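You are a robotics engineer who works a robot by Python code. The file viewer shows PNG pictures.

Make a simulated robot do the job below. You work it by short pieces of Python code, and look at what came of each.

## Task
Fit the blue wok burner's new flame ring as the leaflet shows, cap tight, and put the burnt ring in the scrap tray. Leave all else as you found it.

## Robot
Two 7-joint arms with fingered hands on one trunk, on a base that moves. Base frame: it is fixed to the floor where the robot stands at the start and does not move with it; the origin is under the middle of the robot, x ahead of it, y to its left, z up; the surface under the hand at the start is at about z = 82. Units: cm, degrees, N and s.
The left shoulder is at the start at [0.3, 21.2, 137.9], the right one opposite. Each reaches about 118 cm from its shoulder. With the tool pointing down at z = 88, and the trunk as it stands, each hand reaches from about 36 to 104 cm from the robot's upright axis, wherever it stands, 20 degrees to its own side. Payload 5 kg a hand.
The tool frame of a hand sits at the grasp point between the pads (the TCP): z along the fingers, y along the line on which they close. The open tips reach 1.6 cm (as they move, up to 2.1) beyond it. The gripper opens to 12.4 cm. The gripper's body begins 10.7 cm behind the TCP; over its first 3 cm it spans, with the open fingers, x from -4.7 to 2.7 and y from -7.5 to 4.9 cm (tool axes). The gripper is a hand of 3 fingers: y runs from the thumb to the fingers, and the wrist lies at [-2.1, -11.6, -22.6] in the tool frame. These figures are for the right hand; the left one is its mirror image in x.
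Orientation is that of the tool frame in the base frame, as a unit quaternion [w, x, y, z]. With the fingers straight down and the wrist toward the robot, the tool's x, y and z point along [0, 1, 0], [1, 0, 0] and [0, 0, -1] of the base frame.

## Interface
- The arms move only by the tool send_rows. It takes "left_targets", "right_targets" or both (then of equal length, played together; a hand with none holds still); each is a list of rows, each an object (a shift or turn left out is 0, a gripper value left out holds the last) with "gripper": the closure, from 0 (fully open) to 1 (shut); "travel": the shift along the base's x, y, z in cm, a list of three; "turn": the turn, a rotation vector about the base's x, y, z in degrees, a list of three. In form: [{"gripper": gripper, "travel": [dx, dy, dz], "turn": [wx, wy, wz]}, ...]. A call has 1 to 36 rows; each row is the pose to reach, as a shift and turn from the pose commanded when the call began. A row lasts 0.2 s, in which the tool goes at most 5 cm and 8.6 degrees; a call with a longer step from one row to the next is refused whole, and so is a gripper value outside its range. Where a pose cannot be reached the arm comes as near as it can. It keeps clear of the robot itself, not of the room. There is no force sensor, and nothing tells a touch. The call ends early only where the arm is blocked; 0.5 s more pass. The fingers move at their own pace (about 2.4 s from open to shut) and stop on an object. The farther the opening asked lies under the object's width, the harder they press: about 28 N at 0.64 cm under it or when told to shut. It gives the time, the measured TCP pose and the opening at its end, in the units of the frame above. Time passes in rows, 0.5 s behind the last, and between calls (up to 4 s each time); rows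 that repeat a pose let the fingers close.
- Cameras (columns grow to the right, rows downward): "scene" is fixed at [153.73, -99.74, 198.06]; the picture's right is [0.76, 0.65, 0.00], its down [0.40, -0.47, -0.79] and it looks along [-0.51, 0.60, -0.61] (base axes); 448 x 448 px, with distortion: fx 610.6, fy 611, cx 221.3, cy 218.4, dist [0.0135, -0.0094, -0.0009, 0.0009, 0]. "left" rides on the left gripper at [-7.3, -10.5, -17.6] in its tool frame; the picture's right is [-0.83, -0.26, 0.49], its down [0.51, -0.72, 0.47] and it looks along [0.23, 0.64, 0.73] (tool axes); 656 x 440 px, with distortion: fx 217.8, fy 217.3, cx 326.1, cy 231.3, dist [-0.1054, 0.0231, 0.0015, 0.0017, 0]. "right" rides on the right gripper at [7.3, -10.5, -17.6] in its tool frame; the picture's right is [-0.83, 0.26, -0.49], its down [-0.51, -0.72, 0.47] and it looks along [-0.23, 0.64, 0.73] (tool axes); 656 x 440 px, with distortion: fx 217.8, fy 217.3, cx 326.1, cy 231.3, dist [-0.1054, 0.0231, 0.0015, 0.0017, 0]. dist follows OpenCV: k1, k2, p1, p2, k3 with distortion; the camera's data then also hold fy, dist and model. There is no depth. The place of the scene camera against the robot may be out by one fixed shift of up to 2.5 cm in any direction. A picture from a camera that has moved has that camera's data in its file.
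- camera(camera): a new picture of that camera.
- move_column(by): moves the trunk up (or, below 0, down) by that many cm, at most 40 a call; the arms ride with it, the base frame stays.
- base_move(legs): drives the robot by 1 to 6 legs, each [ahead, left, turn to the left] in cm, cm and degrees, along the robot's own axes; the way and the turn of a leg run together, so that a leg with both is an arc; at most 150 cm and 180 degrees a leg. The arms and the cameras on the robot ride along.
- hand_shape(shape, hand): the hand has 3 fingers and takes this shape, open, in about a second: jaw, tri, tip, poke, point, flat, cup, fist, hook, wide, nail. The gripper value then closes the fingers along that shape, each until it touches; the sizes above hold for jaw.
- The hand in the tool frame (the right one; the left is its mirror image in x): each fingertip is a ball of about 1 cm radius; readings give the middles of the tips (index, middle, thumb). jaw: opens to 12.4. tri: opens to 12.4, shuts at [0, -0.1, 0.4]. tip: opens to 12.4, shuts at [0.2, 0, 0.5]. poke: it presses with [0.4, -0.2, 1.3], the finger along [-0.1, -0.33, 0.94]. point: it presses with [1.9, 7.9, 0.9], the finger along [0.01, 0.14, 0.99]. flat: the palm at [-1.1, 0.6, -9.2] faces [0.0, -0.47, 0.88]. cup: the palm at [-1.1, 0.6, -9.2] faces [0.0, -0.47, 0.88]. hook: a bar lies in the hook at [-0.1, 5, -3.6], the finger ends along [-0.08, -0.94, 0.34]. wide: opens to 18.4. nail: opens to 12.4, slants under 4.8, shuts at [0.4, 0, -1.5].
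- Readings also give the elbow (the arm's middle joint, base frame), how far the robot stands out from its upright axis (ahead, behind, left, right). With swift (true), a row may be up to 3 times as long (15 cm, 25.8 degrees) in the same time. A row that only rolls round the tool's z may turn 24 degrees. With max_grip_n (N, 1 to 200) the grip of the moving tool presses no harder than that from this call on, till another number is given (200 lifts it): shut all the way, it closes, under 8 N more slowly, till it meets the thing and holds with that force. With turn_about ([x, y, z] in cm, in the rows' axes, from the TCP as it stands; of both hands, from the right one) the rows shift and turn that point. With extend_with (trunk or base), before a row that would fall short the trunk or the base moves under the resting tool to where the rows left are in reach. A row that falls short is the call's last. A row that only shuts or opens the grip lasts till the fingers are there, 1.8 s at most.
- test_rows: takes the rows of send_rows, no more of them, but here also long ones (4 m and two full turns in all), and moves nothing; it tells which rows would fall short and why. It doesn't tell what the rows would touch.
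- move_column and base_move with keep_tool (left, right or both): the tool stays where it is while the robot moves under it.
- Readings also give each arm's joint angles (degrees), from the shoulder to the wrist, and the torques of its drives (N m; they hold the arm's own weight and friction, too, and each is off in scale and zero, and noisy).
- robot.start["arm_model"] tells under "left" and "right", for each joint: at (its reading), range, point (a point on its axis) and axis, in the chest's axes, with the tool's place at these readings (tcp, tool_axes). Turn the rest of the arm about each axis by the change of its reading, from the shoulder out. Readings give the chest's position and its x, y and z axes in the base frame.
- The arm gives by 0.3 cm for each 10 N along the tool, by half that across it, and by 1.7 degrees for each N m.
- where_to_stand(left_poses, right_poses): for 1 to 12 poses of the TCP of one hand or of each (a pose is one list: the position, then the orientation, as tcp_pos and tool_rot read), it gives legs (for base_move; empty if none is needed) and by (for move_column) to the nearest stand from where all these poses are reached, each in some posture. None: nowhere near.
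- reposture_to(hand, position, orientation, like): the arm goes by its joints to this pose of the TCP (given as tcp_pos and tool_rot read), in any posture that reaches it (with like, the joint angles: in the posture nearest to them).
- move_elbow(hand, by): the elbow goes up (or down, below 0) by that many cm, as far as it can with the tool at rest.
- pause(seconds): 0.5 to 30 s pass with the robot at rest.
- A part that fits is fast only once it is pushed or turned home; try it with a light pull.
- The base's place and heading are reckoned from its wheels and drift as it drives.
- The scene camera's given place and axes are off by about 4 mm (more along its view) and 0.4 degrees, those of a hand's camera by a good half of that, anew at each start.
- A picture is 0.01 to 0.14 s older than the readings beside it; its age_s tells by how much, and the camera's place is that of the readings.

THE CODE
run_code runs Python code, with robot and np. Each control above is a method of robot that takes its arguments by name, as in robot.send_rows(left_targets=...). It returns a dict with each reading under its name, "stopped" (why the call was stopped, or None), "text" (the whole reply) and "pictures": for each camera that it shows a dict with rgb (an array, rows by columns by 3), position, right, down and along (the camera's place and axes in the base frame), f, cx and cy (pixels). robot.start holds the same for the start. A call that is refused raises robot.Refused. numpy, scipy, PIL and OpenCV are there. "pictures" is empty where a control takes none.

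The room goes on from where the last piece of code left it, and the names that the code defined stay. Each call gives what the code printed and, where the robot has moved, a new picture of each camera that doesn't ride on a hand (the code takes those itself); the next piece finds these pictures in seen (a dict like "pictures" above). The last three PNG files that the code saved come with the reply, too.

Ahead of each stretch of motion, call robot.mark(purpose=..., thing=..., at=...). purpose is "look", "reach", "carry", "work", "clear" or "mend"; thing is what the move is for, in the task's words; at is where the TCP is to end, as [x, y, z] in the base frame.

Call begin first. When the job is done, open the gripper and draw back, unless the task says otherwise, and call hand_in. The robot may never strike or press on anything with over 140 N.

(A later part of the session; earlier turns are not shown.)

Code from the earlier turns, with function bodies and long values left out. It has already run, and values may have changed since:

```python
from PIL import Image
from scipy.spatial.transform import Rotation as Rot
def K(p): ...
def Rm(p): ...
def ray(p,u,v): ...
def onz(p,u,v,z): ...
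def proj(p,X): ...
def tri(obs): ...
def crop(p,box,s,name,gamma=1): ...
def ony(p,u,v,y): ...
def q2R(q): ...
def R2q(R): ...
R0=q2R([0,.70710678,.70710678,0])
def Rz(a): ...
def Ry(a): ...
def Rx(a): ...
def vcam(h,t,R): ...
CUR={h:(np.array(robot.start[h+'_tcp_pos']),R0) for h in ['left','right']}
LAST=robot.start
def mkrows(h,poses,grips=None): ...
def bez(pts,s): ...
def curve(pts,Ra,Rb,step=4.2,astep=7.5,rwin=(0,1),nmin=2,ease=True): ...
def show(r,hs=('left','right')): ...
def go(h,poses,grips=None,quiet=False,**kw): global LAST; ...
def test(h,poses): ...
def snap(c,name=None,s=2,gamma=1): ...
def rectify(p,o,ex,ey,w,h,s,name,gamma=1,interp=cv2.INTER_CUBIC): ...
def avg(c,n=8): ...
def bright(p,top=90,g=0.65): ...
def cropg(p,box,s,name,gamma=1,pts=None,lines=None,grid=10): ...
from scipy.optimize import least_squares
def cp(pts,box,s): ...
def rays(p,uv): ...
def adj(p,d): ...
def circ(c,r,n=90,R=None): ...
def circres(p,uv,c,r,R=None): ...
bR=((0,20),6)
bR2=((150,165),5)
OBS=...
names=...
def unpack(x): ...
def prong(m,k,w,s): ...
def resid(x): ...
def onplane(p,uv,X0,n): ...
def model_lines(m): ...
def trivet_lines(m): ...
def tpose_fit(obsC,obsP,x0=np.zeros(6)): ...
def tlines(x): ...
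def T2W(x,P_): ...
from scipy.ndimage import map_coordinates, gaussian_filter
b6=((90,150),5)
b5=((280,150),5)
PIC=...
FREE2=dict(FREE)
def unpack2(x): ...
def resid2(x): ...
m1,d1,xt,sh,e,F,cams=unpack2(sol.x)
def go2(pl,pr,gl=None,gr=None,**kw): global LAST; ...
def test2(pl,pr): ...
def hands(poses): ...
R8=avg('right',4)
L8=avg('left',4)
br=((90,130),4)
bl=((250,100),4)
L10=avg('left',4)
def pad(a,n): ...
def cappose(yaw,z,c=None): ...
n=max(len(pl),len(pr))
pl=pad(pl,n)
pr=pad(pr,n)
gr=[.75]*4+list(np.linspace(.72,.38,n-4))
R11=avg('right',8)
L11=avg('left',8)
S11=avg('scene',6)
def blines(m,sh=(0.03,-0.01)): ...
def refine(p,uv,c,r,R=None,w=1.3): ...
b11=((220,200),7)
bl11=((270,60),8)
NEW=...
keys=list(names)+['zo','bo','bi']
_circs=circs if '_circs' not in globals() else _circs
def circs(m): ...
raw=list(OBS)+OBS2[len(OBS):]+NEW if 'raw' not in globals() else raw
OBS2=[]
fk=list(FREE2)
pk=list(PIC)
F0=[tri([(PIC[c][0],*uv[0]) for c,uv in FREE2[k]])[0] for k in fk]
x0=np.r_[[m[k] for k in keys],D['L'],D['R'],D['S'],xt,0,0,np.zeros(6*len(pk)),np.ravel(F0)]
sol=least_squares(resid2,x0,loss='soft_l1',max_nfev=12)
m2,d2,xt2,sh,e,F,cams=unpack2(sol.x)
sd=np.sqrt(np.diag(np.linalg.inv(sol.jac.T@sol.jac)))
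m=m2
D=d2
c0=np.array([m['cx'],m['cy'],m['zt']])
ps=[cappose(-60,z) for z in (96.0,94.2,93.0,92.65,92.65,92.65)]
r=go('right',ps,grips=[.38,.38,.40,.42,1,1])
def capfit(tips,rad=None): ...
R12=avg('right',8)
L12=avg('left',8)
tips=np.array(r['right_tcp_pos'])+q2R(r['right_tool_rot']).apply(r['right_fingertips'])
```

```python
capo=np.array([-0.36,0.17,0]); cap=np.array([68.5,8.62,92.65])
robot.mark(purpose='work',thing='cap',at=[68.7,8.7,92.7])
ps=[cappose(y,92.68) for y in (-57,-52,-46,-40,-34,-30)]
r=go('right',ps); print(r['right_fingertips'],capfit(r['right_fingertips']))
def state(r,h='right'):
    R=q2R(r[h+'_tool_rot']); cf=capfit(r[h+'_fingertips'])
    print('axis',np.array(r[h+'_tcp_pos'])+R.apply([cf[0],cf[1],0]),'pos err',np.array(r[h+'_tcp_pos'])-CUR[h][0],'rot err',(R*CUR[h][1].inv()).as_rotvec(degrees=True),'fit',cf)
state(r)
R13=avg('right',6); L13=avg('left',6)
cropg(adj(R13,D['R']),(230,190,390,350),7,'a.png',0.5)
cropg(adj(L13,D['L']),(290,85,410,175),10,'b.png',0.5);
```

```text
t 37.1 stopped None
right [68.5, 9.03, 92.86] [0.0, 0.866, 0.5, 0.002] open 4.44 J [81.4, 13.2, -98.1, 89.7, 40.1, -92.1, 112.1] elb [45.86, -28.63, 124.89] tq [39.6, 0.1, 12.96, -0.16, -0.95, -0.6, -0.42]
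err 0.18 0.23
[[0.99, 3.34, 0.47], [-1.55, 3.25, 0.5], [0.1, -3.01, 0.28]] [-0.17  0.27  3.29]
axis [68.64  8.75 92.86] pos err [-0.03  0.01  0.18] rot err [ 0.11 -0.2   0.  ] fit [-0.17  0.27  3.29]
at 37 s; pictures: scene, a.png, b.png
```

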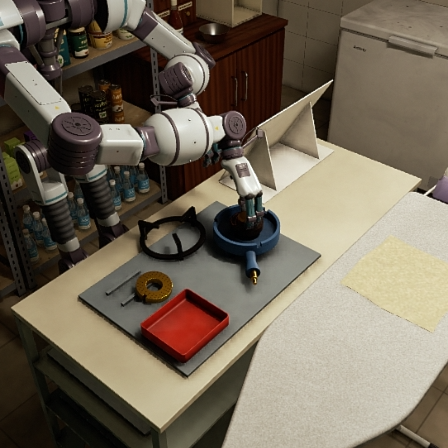

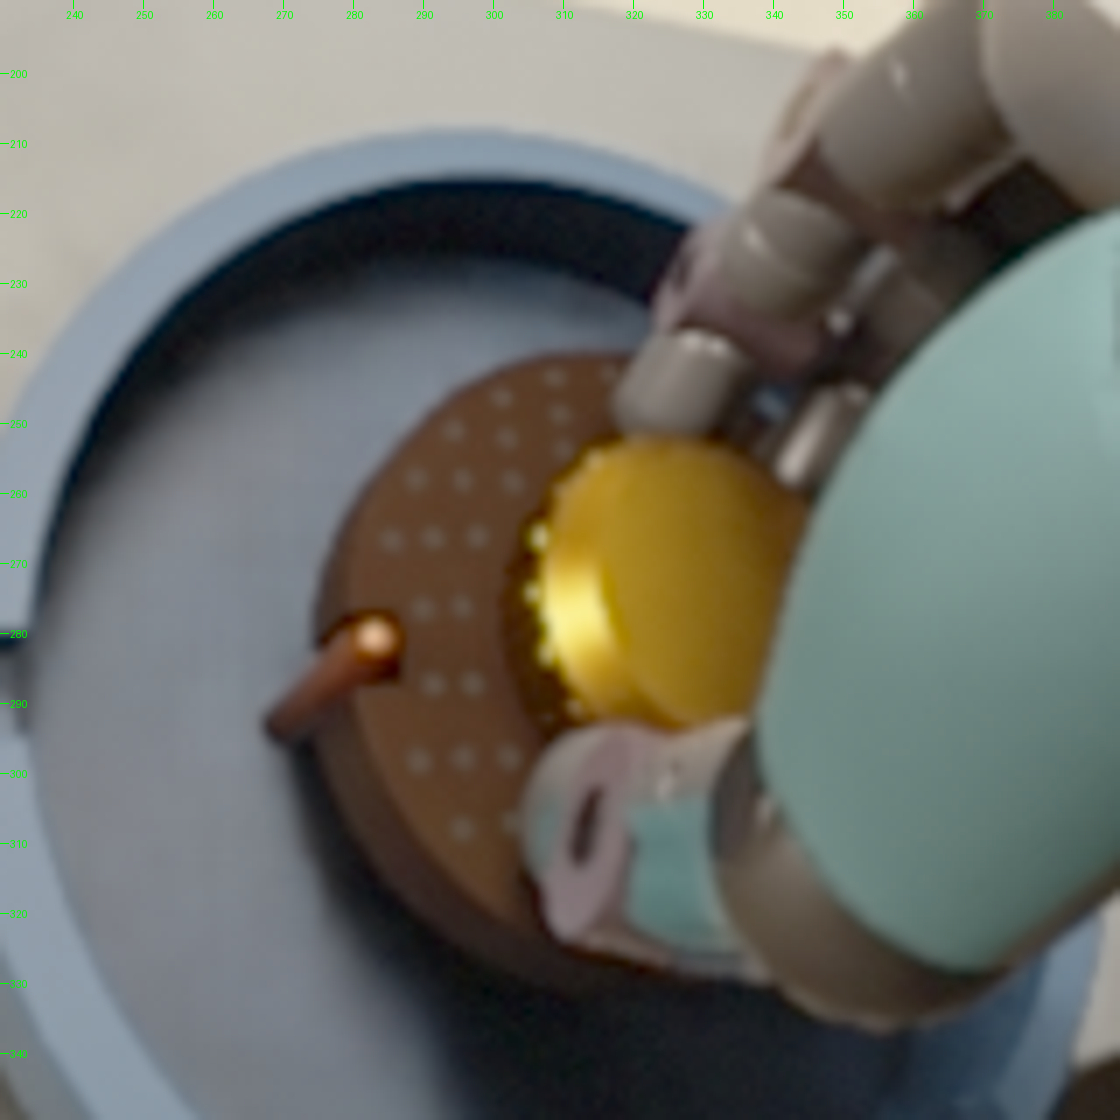

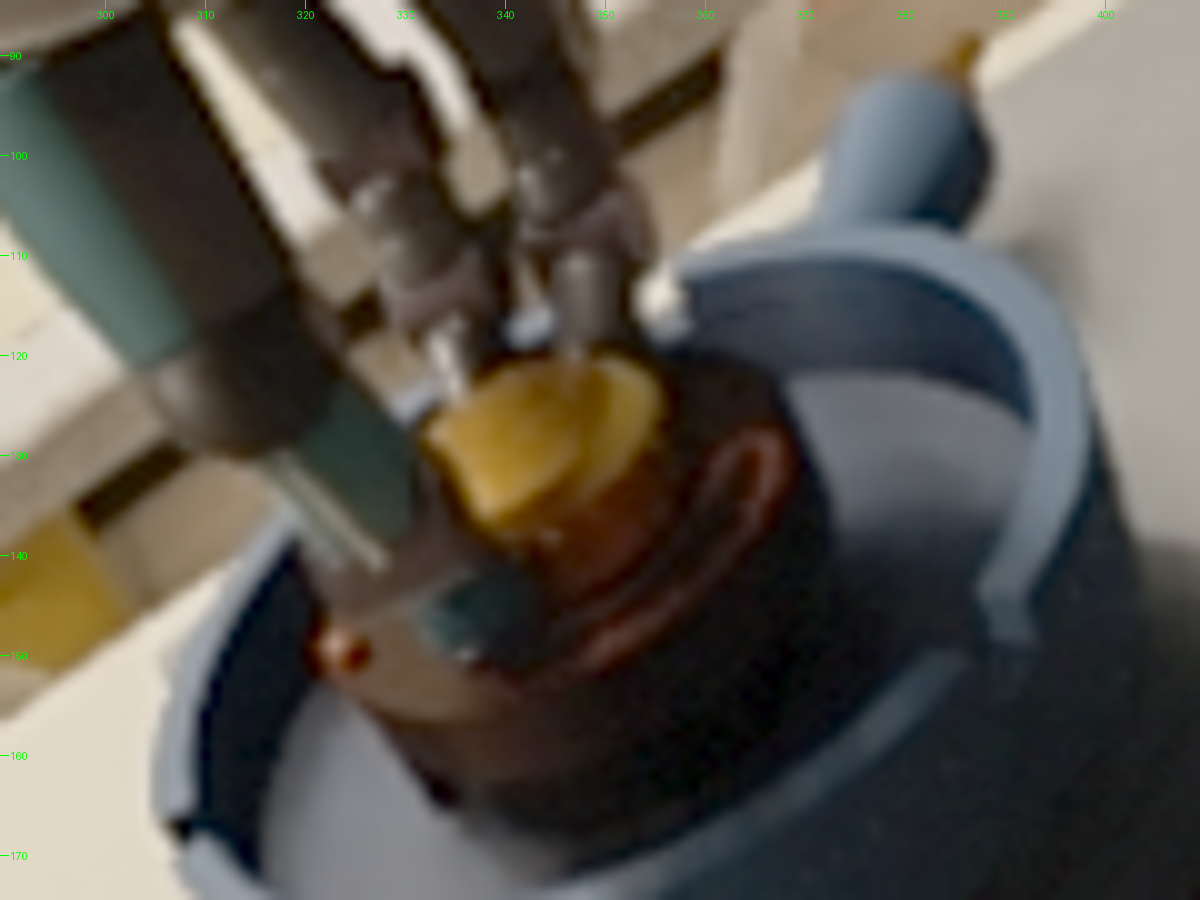

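```python
cap=np.array([68.55,8.66,92.65]); capo=np.array([-0.3,0.2,0])
ys=np.linspace(-30,110,18)[1:]
ps=[cappose(y,92.75+0.2*(y+30)/140) for y in ys]
r=go('right',ps); state(r)
R14=avg('right',6); L14=avg('left',6)
cropg(adj(R14,D['R']),(230,190,390,350),7,'a.png',0.5)
cropg(adj(L14,D['L']),(290,85,410,175),10,'b.png',0.5);
```

```text
t 40.9 stopped None
right [68.4, 8.21, 92.85] [0.002, -0.171, 0.985, 0.002] open 4.43 J [83.2, 19.3, -95.9, 69.8, 117.4, -59.3, -71.8] elb [45.42, -33.59, 126.6] tq [46.79, -1.77, 17.01, -0.24, 1.43, 1.61, -0.42]
err 0.2 0.44
axis [68.61  8.57 92.85] pos err [ 0.06 -0.16 -0.1 ] rot err [ 0.27 -0.19 -0.3 ] fit [-0.31  0.27  3.33]
at 41 s; pictures: scene, a.png, b.png
```

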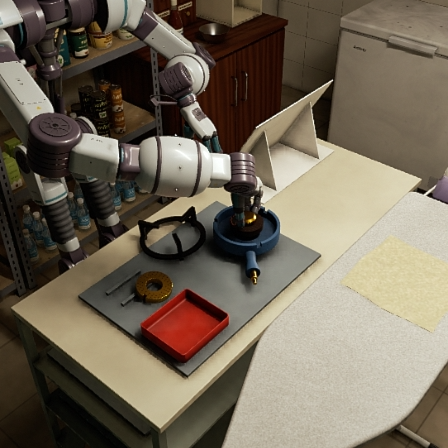

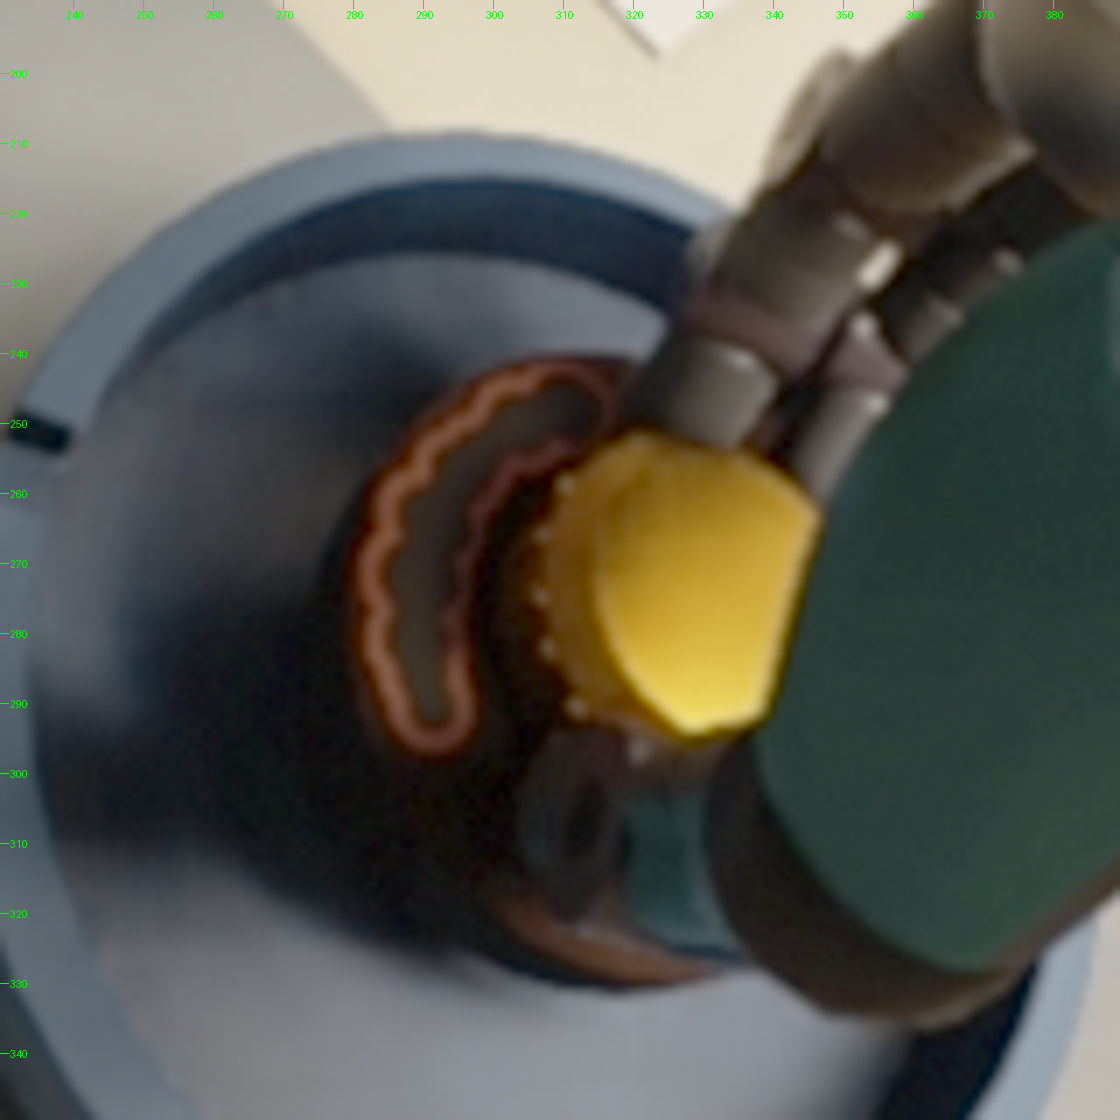

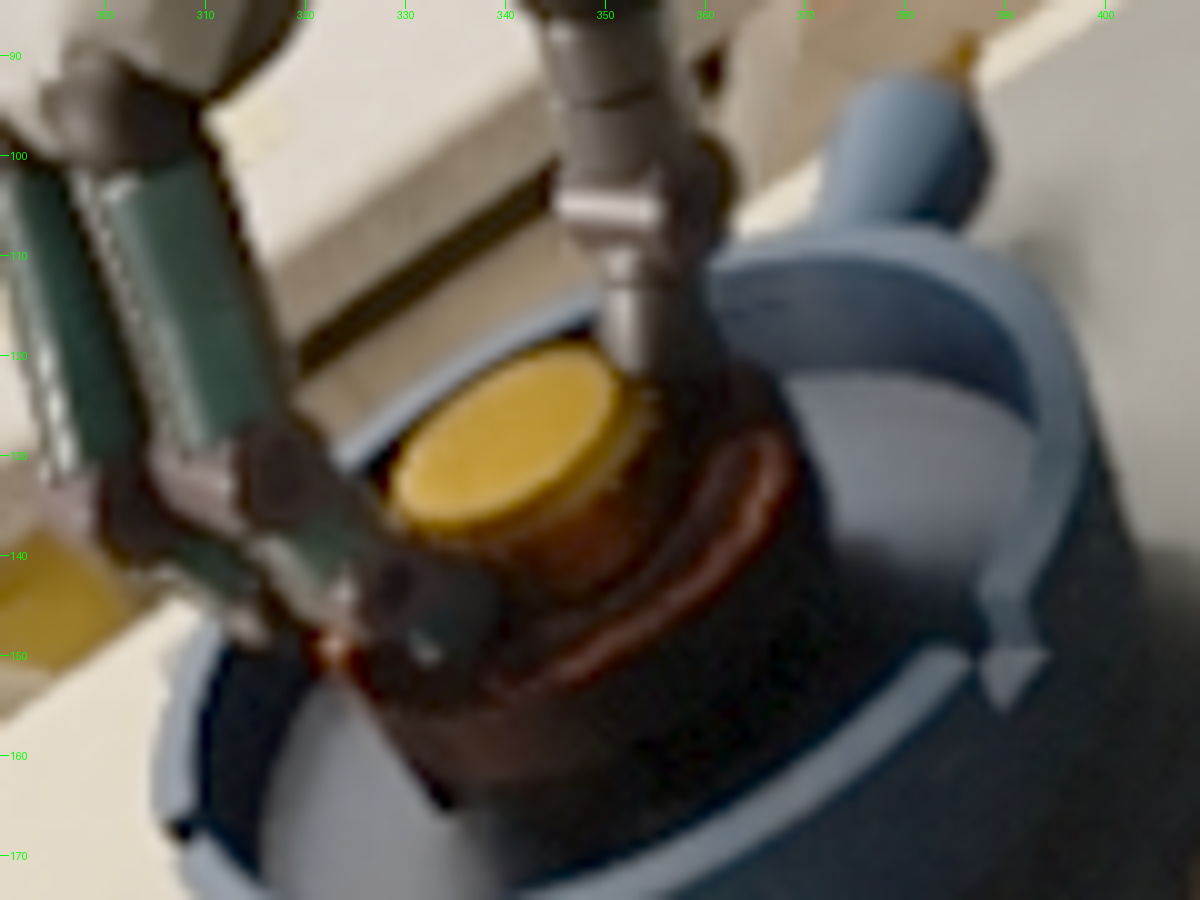

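```python
ys=np.arange(118,280,8)
t=robot.test_rows(right_targets=mkrows('right',[cappose(y,93.0) for y in ys])); print(list(enumerate(ys,1))); print(t['text'])
```

```text
[(1, np.int64(118)), (2, np.int64(126)), (3, np.int64(134)), (4, np.int64(142)), (5, np.int64(150)), (6, np.int64(158)), (7, np.int64(166)), (8, np.int64(174)), (9, np.int64(182)), (10, np.int64(190)), (11, np.int64(198)), (12, np.int64(206)), (13, np.int64(214)), (14, np.int64(222)), (15, np.int64(230)), (16, np.int64(238)), (17, np.int64(246)), (18, np.int64(254)), (19, np.int64(262)), (20, np.int64(270)), (21, np.int64(278))]
right hand would fall short: row 15, 16, 17, 18, 19, 20, 21 (row 15: joint 7 at its end (1 is at the shoulder); short by 0.0 cm and 6.0 degrees; another posture of the arm reaches the last pose; with extend_with the robot looks for a place from which the rows are in reach)
right fingertips at the last pose, as now bent (base frame): [[70.3, 5.8, 92.6], [67.8, 5.4, 92.6], [68.7, 11.9, 92.7]]
at 41 s; pictures: scene
```

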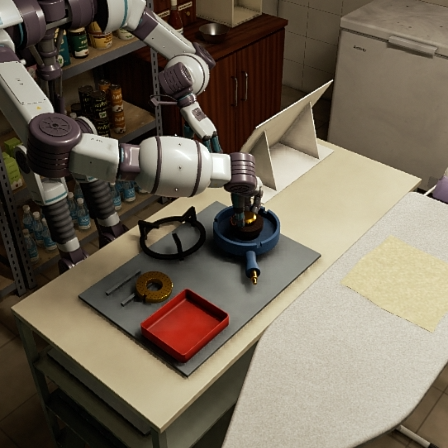

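```python
ys=np.linspace(110,218,14)[1:]
ps=[cappose(y,92.95+0.08*(y-110)/108) for y in ys]+[cappose(218,93.25),cappose(218,93.45)]
r=go('right',ps); state(r)
R15=avg('right',6); L15=avg('left',6)
cropg(adj(R15,D['R']),(230,190,390,350),7,'a.png',0.5)
cropg(adj(L15,D['L']),(290,85,410,175),10,'b.png',0.5);
```

```text
t 44.1 stopped None
right [69.1, 8.46, 93.03] [0.0, 0.898, -0.44, 0.0] open 4.37 J [84.6, -6.1, -101.0, 41.8, 96.5, -110.9, -168.3] elb [46.32, -12.65, 127.17] tq [50.66, -4.22, 10.3, -1.4, 0.5, -2.59, -0.19]
err 0.48 0.21
axis [68.57  8.65 93.03] pos err [ 0.21 -0.09 -0.42] rot err [-0.   -0.   -0.21] fit [-0.48  0.3   3.37]
at 44 s; pictures: scene, a.png, b.png
```

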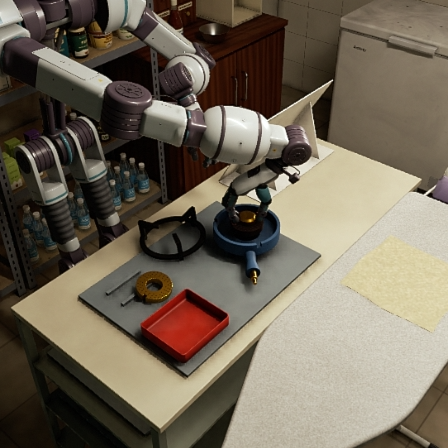

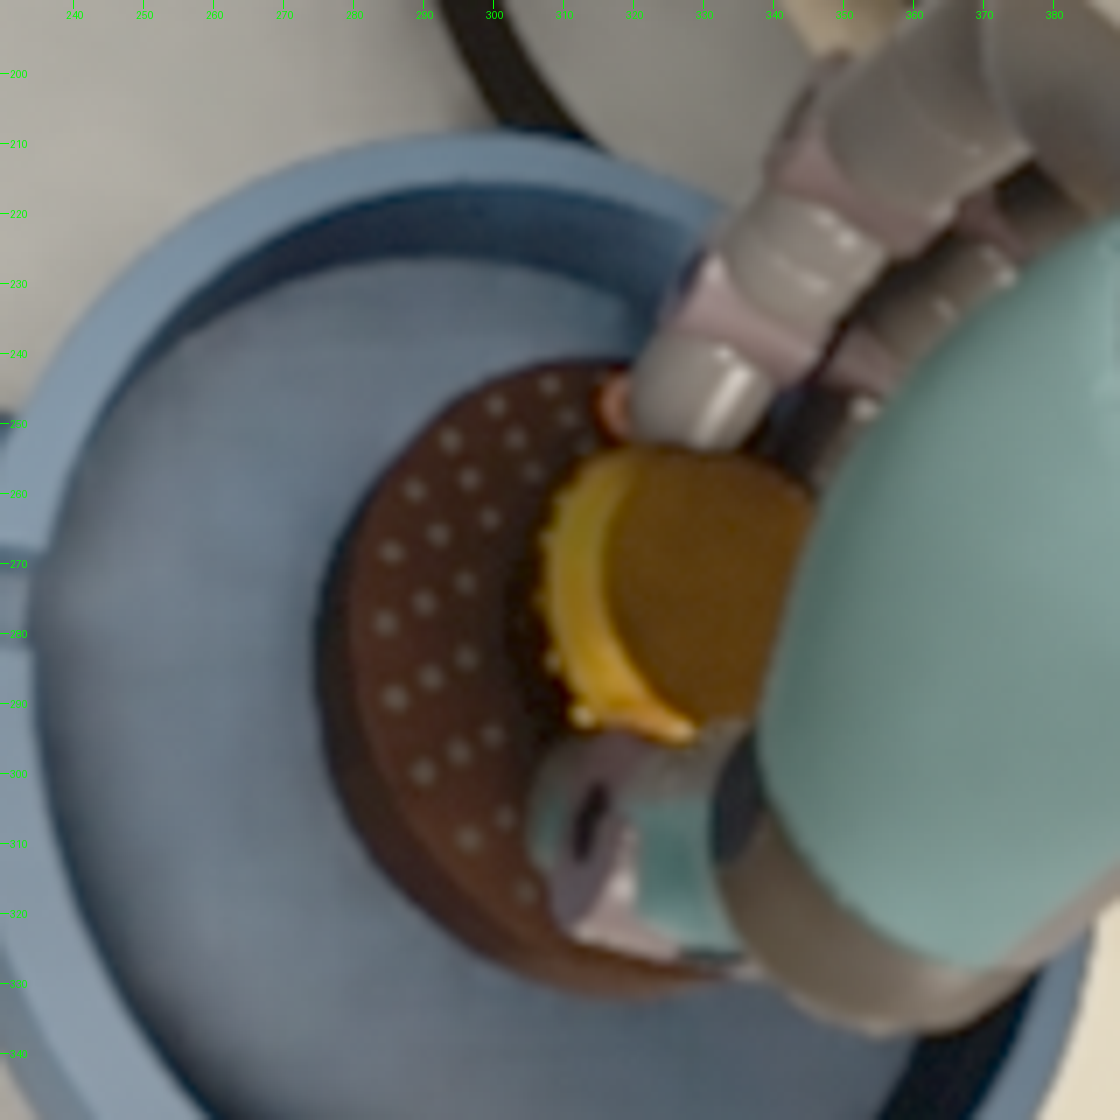

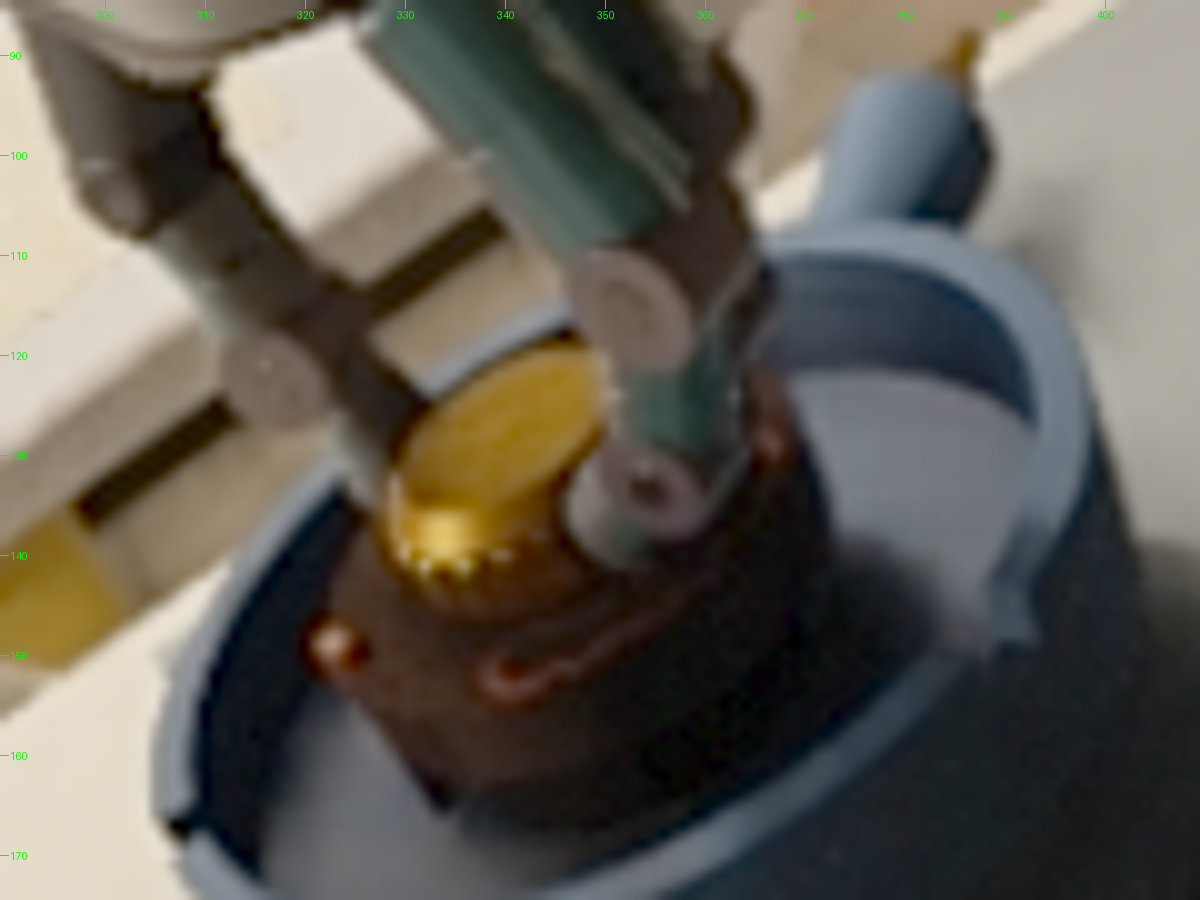

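```python
cap=np.array([68.55,8.66,92.65])
p0=cappose(218,92.95)
r=go('right',[p0,p0],grips=[1,.47],quiet=True)
hub=np.array([68.6,8.68,93.55])
ps=[(hub,Rz(214)*R0)]+[(hub,Rz(y)*R0) for y in np.linspace(214,76,8)[1:]]
r=go('right',ps,quiet=True)
ps=[(hub,Rz(y)*R0) for y in np.linspace(76,-55,8)[1:]]+[cappose(-60,92.75)]*3
r=go('right',ps,grips=[.47]*8+[1,1]); state(r)
R16=avg('right',4); L16=avg('left',4)
cropg(adj(R16,D['R']),(230,190,390,350),6,'a.png',0.5)
cropg(adj(L16,D['L']),(290,85,410,175),8,'b.png',0.5);
```

```text
t 51.1 stopped None
right [68.75, 8.95, 92.72] [0.002, 0.966, 0.258, 0.001] open 4.88 J [72.3, 6.2, -84.2, 78.6, 36.3, -111.9, 126.4] elb [44.22, -22.63, 118.44] tq [40.16, -6.19, 12.36, 4.22, -0.6, -0.3, -0.38]
err 0.06 0.27
axis [68.29  8.77 92.72] pos err [ 0.04 -0.03 -0.03] rot err [-0.19 -0.17 -0.09] fit [-0.48 -0.08  3.56]
at 51 s; pictures: scene, a.png, b.png
```

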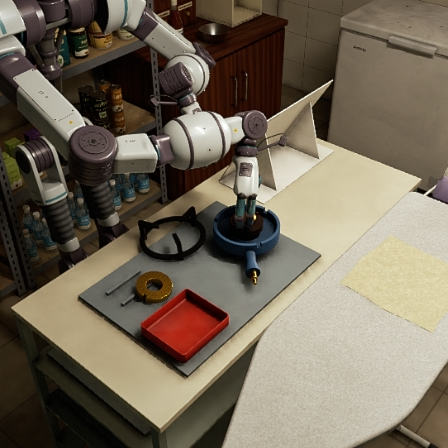

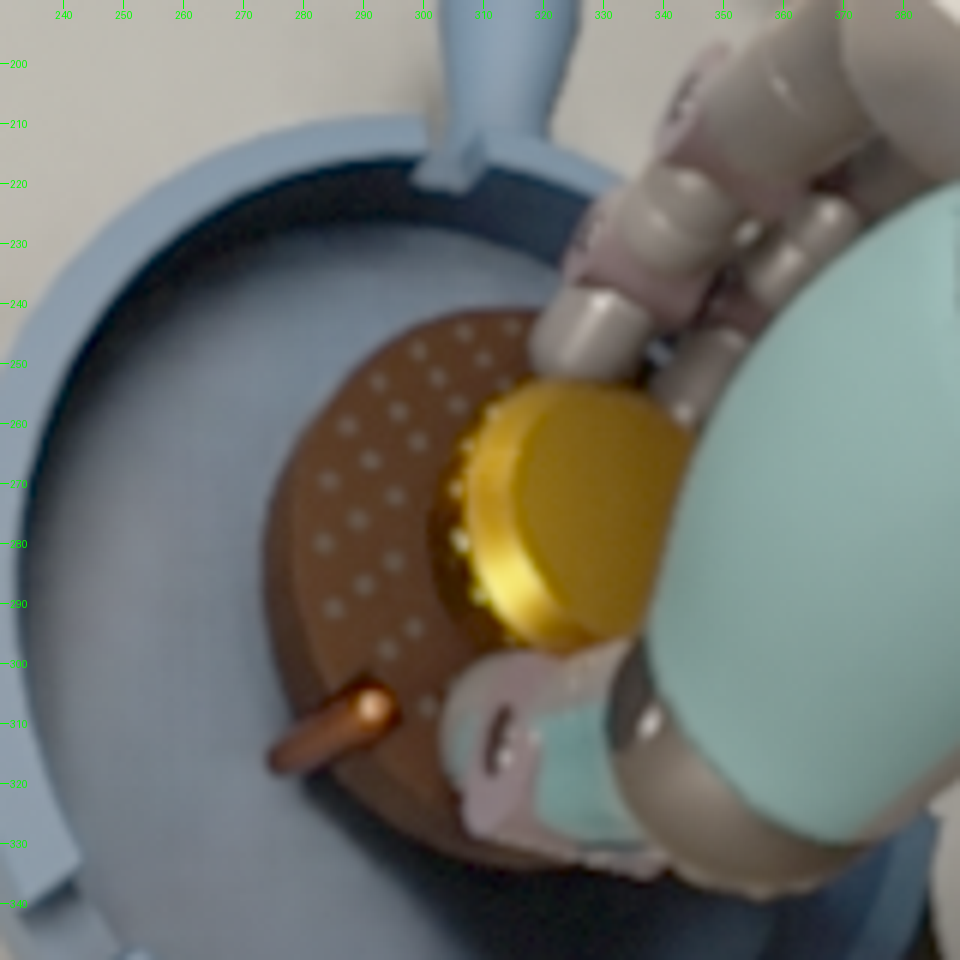

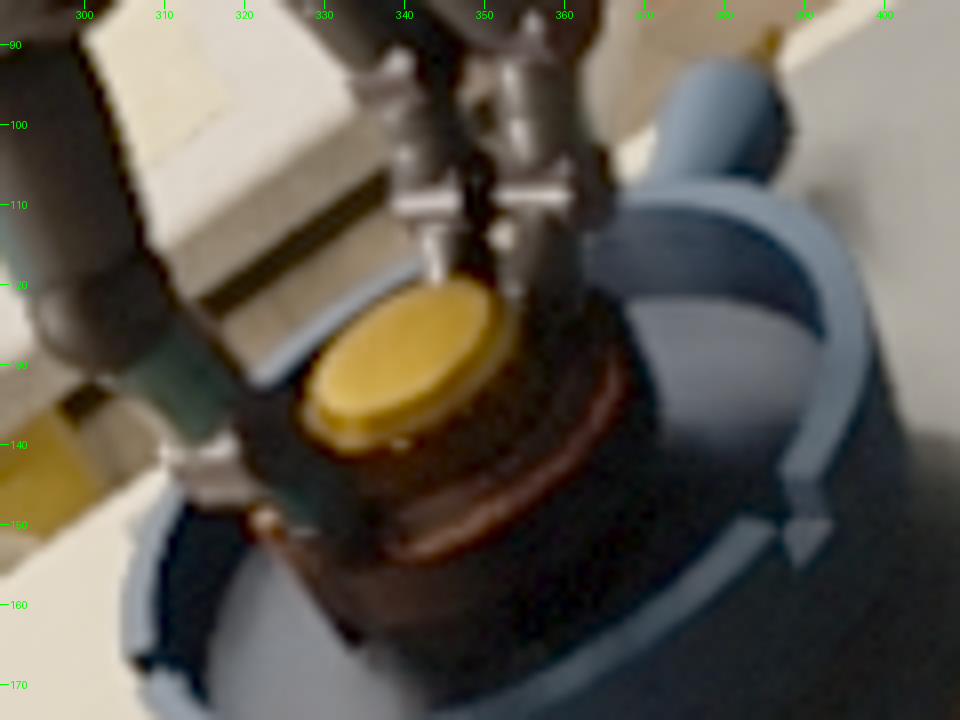

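```python
capo=np.array([-0.33,0.15,0])
ys=np.r_[-58,np.linspace(-52,60,15)]
ps=[cappose(y,92.78+0.15*(y+60)/120) for y in ys]+[cappose(60,93.25)]
r=go('right',ps); state(r)
R17=avg('right',4); L17=avg('left',4)
cropg(adj(R17,D['R']),(230,190,390,350),6,'a.png',0.5)
cropg(adj(L17,D['L']),(290,85,410,175),8,'b.png',0.5);
```

```text
t 54.7 stopped None
right [68.15, 8.97, 92.78] [0.003, 0.257, 0.966, 0.0] open 4.16 J [87.2, 26.2, -103.9, 89.9, 74.3, -35.4, 10.1] elb [44.13, -38.89, 129.59] tq [45.4, 1.75, 18.33, -0.75, 0.03, 1.33, -0.32]
err 0.55 0.4
axis [68.67  8.76 92.78] pos err [-0.04  0.27 -0.47] rot err [-0.09 -0.33  0.2 ] fit [-0.55  0.08  3.35]
at 55 s; pictures: scene, a.png, b.png
```

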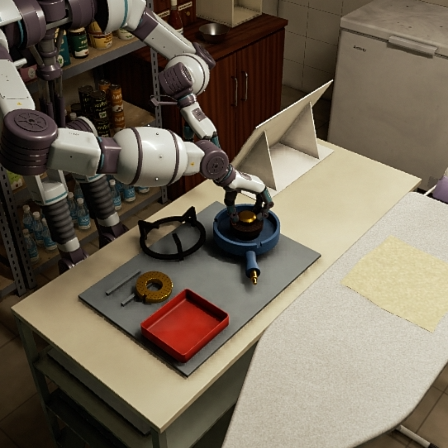

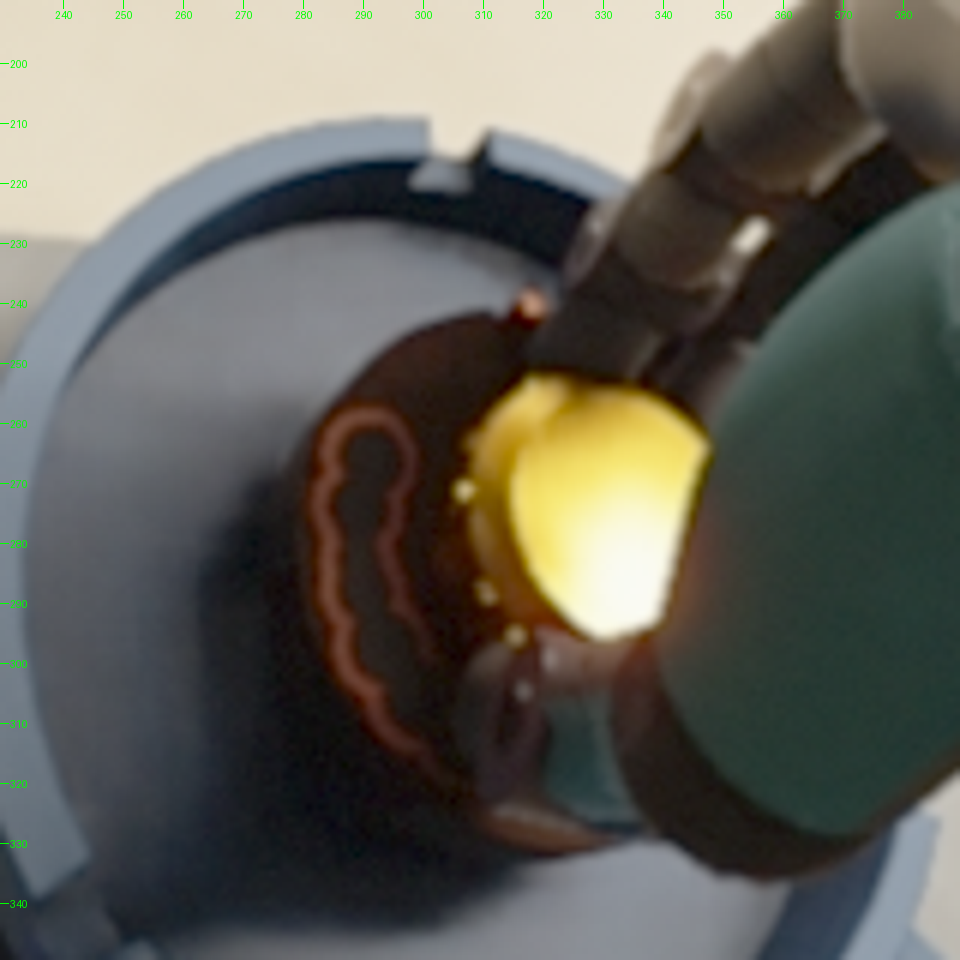

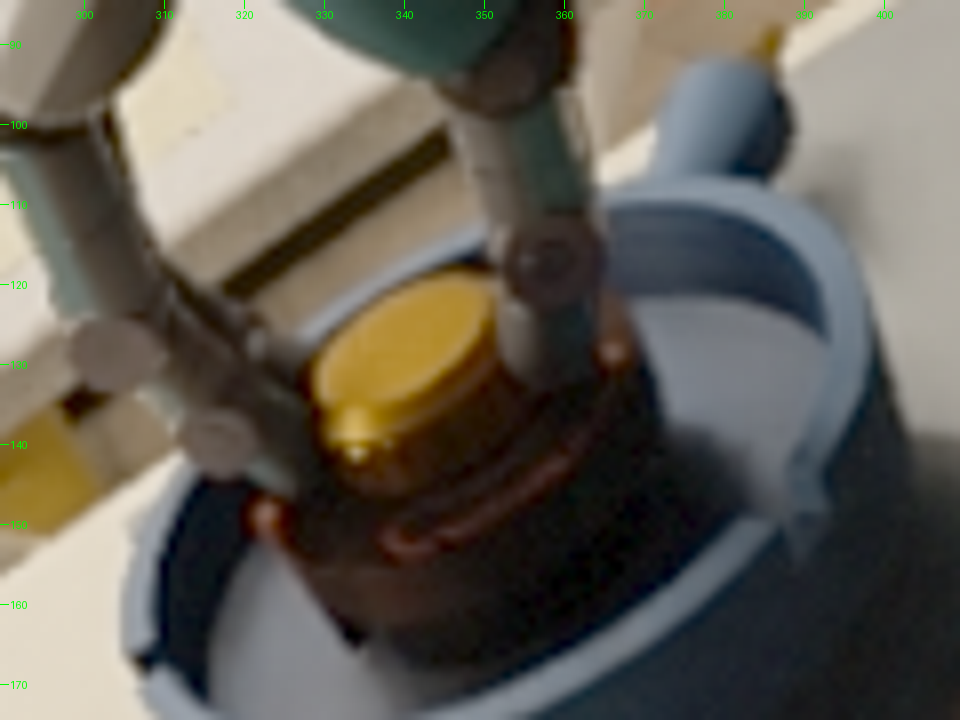

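```python
cap=np.array([68.58,8.68,92.65]); capo=np.array([-0.42,0.15,0])
ys=np.linspace(60,218,20)[1:]
ps=[cappose(y,92.95+0.1*(y-60)/158) for y in ys]+[cappose(218,93.35)]
r=go('right',ps); state(r)
R18=avg('right',4); L18=avg('left',4)
cropg(adj(R18,D['R']),(230,190,390,350),6,'a.png',0.5)
cropg(adj(L18,D['L']),(290,85,410,175),10,'b.png',0.5);
```

```text
t 59.0 stopped None
right [68.99, 8.36, 93.03] [0.0, 0.899, -0.439, -0.002] open 4.07 J [84.9, -6.0, -101.5, 42.0, 96.9, -110.8, -168.4] elb [46.44, -12.67, 127.44] tq [52.88, -3.96, 10.7, -3.54, -0.68, -0.96, -0.14]
err 0.33 0.24
axis [68.49  8.78 93.03] pos err [ 0.03 -0.08 -0.32] rot err [ 0.1   0.21 -0.05] fit [-0.64  0.14  3.33]
at 59 s; pictures: scene, a.png, b.png
```

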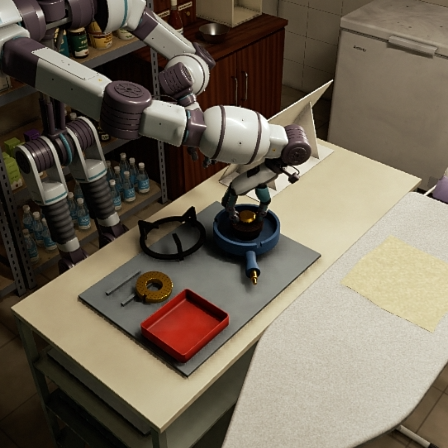

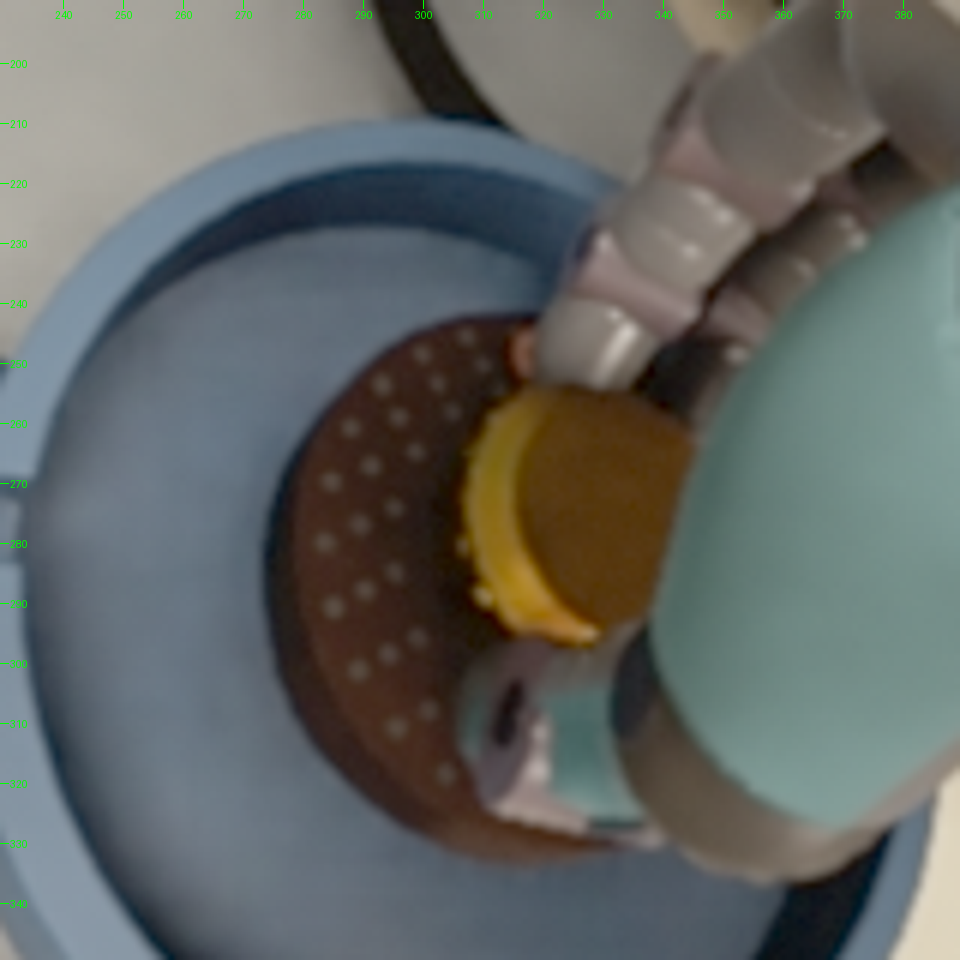

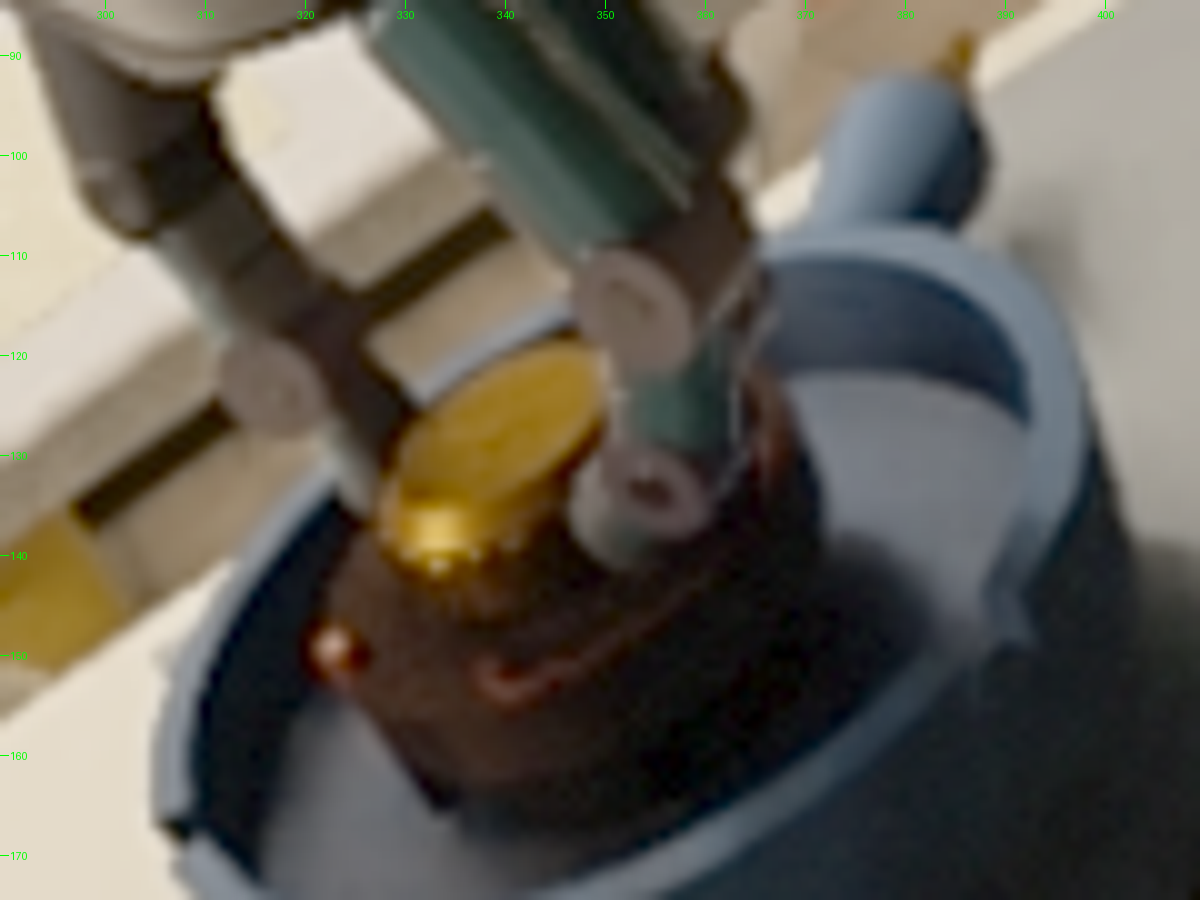

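```python
def edgepos(p,q,n,w=3.0,tw=(-1.5,-.5,.5,1.5)):
    img=p['f32']; n=np.array(n,float); n/=np.linalg.norm(n); t=np.array([-n[1],n[0]]); s=np.arange(-w-.5,w+.51,.05); pr=0
    for k in tw:
        P_=np.array(q)+s[:,None]*n+k*t
        pr=pr+np.stack([map_coordinates(img[...,ch],[P_[:,1],P_[:,0]],order=3,mode='nearest',prefilter=False) for ch in range(3)],1)
    g=np.linalg.norm(pr[20:]-pr[:-20],axis=1); return s[np.argmax(g)+10]
ims=[]
for nm,p in dict(L11=L11,L12=L12,L13=L13,L14=L14,L15=L15,L16=L16,L17=L17,L18=L18).items():
    print(nm,'cap',round(edgepos(p,(334,125),(-.6,-.8),2),2),'rim',round(edgepos(p,(378,106.5),(0,-1),2),2),'rim2',round(edgepos(p,(340,176),(0,-1),2),2))
    ims.append(np.array(cropg(p,(318,110,372,160),6,None,0.5,grid=0)))
Image.fromarray(np.vstack([np.hstack(ims[:4]),np.hstack(ims[4:])])).save('a.png')
```

```text
L11 cap -0.35 rim -0.25 rim2 -2.0
L12 cap 1.4 rim -0.65 rim2 -2.0
L13 cap 1.0 rim -0.8 rim2 -2.0
L14 cap 1.25 rim -0.8 rim2 0.75
L15 cap 1.65 rim -0.25 rim2 0.85
L16 cap -0.3 rim -0.75 rim2 -2.0
L17 cap 1.75 rim -0.25 rim2 1.1
L18 cap 1.55 rim -0.75 rim2 0.85
at 59 s; pictures: a.png
```

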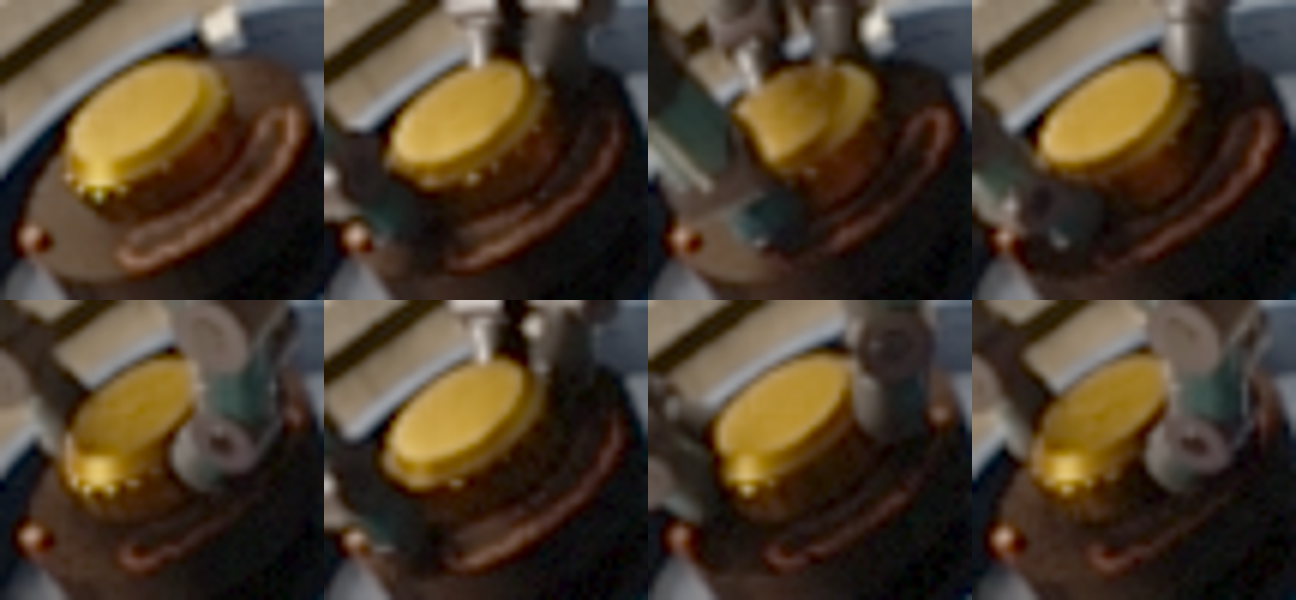

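```python
r=go('right',[cappose(218,93.68)]); state(r)
L19=avg('left',6)
print('cap',edgepos(L19,(334,125),(-.6,-.8),4),'rim',edgepos(L19,(378,106.5),(0,-1),2.5))
cropg(adj(L19,D['L']),(290,85,410,175),10,'b.png',0.5);
```

```text
t 59.5 stopped None
right [69.0, 8.38, 93.08] [0.0, 0.899, -0.439, -0.002] open 4.08 J [85.0, -5.9, -101.4, 42.3, 96.9, -110.9, -168.2] elb [46.44, -12.67, 127.44] tq [58.38, -3.76, 12.56, -3.18, -0.55, -1.8, -0.07]
err 0.6 0.24
axis [68.5   8.8  93.08] pos err [ 0.04 -0.06 -0.6 ] rot err [ 0.1   0.21 -0.05] fit [-0.64  0.14  3.33]
cap 1.2999999999999794 rim -0.8000000000000078
at 60 s; pictures: scene, b.png
```

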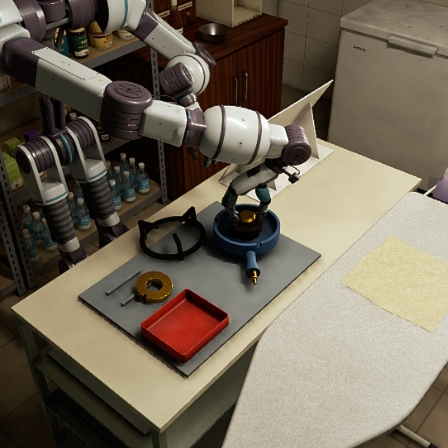

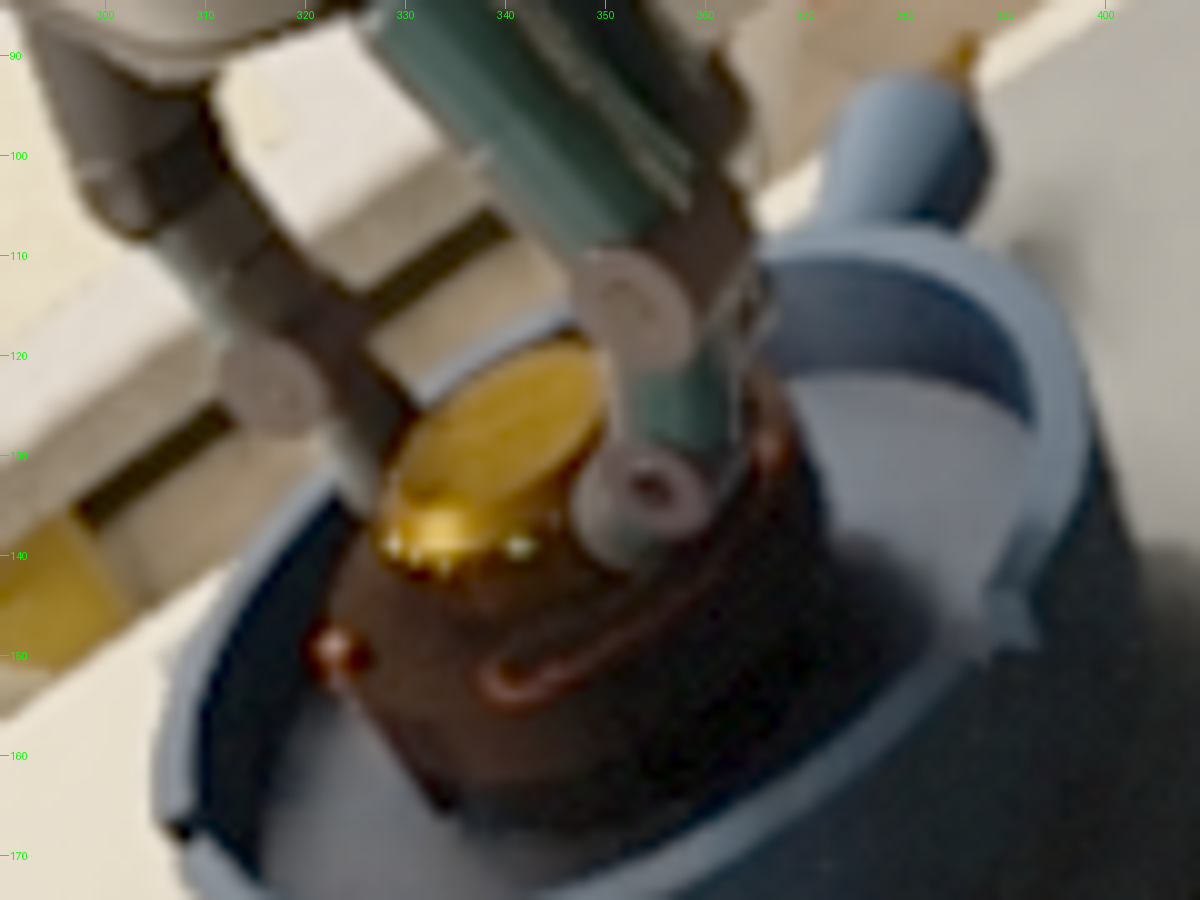

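```python
def rewind(zgrip,y_from=218,y_to=-60,zrel=93.05,zh=93.65):
    p0=cappose(y_from,zrel); s=np.sign(y_to-y_from)
    go('right',[p0,p0],grips=[1,.47],quiet=True)
    hub=np.array([cap[0]+.03,cap[1],zh]); ya=y_from+4*s; yb=y_to-5*s; ym=(ya+yb)/2
    k=int(np.ceil(abs(ym-ya)/21))
    go('right',[(hub,Rz(y)*R0) for y in np.linspace(ya,ym,k+1)],quiet=True)
    ps=[(hub,Rz(y)*R0) for y in np.linspace(ym,yb,k+1)[1:]]+[cappose(y_to,zgrip)]*3
    return go('right',ps,grips=[.47]*(k+1)+[1,1],quiet=True)
capo=np.array([-0.36,0.15,0]); cap=np.array([68.56,8.68,92.65])
r=rewind(92.8); state(r)
ys=np.r_[-58,np.linspace(-52,115,21)]
ps=[cappose(y,92.82+0.25*(y+60)/175) for y in ys]+[cappose(115,93.4)]
r=go('right',ps); state(r)
L20=avg('left',6); R20=avg('right',4)
print('cap',edgepos(L20,(334,125),(-.6,-.8),4),'rim',edgepos(L20,(378,106.5),(0,-1),2.5))
cropg(adj(R20,D['R']),(230,190,390,350),6,'a.png',0.5)
cropg(adj(L20,D['L']),(290,85,410,175),10,'b.png',0.5);
```

```text
axis [68.66  8.72 92.71] pos err [ 0.02 -0.08 -0.09] rot err [-0.16 -0.28  0.13] fit [-0.23  0.08  3.37]
t 71.7 stopped None
right [68.31, 8.46, 92.83] [0.001, -0.219, 0.976, 0.001] open 4.03 J [81.1, 17.8, -91.7, 67.2, 115.2, -65.3, -76.3] elb [45.21, -32.31, 125.06] tq [52.02, 0.91, 18.31, 0.33, 1.9, -0.1, -0.15]
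err 0.57 0.34
axis [68.59  8.69 92.83] pos err [ 0.01  0.07 -0.57] rot err [ 0.14 -0.09  0.29] fit [-0.35  0.09  3.29]
cap 1.4499999999999789 rim -0.8500000000000076
at 72 s; pictures: scene, a.png, b.png
```

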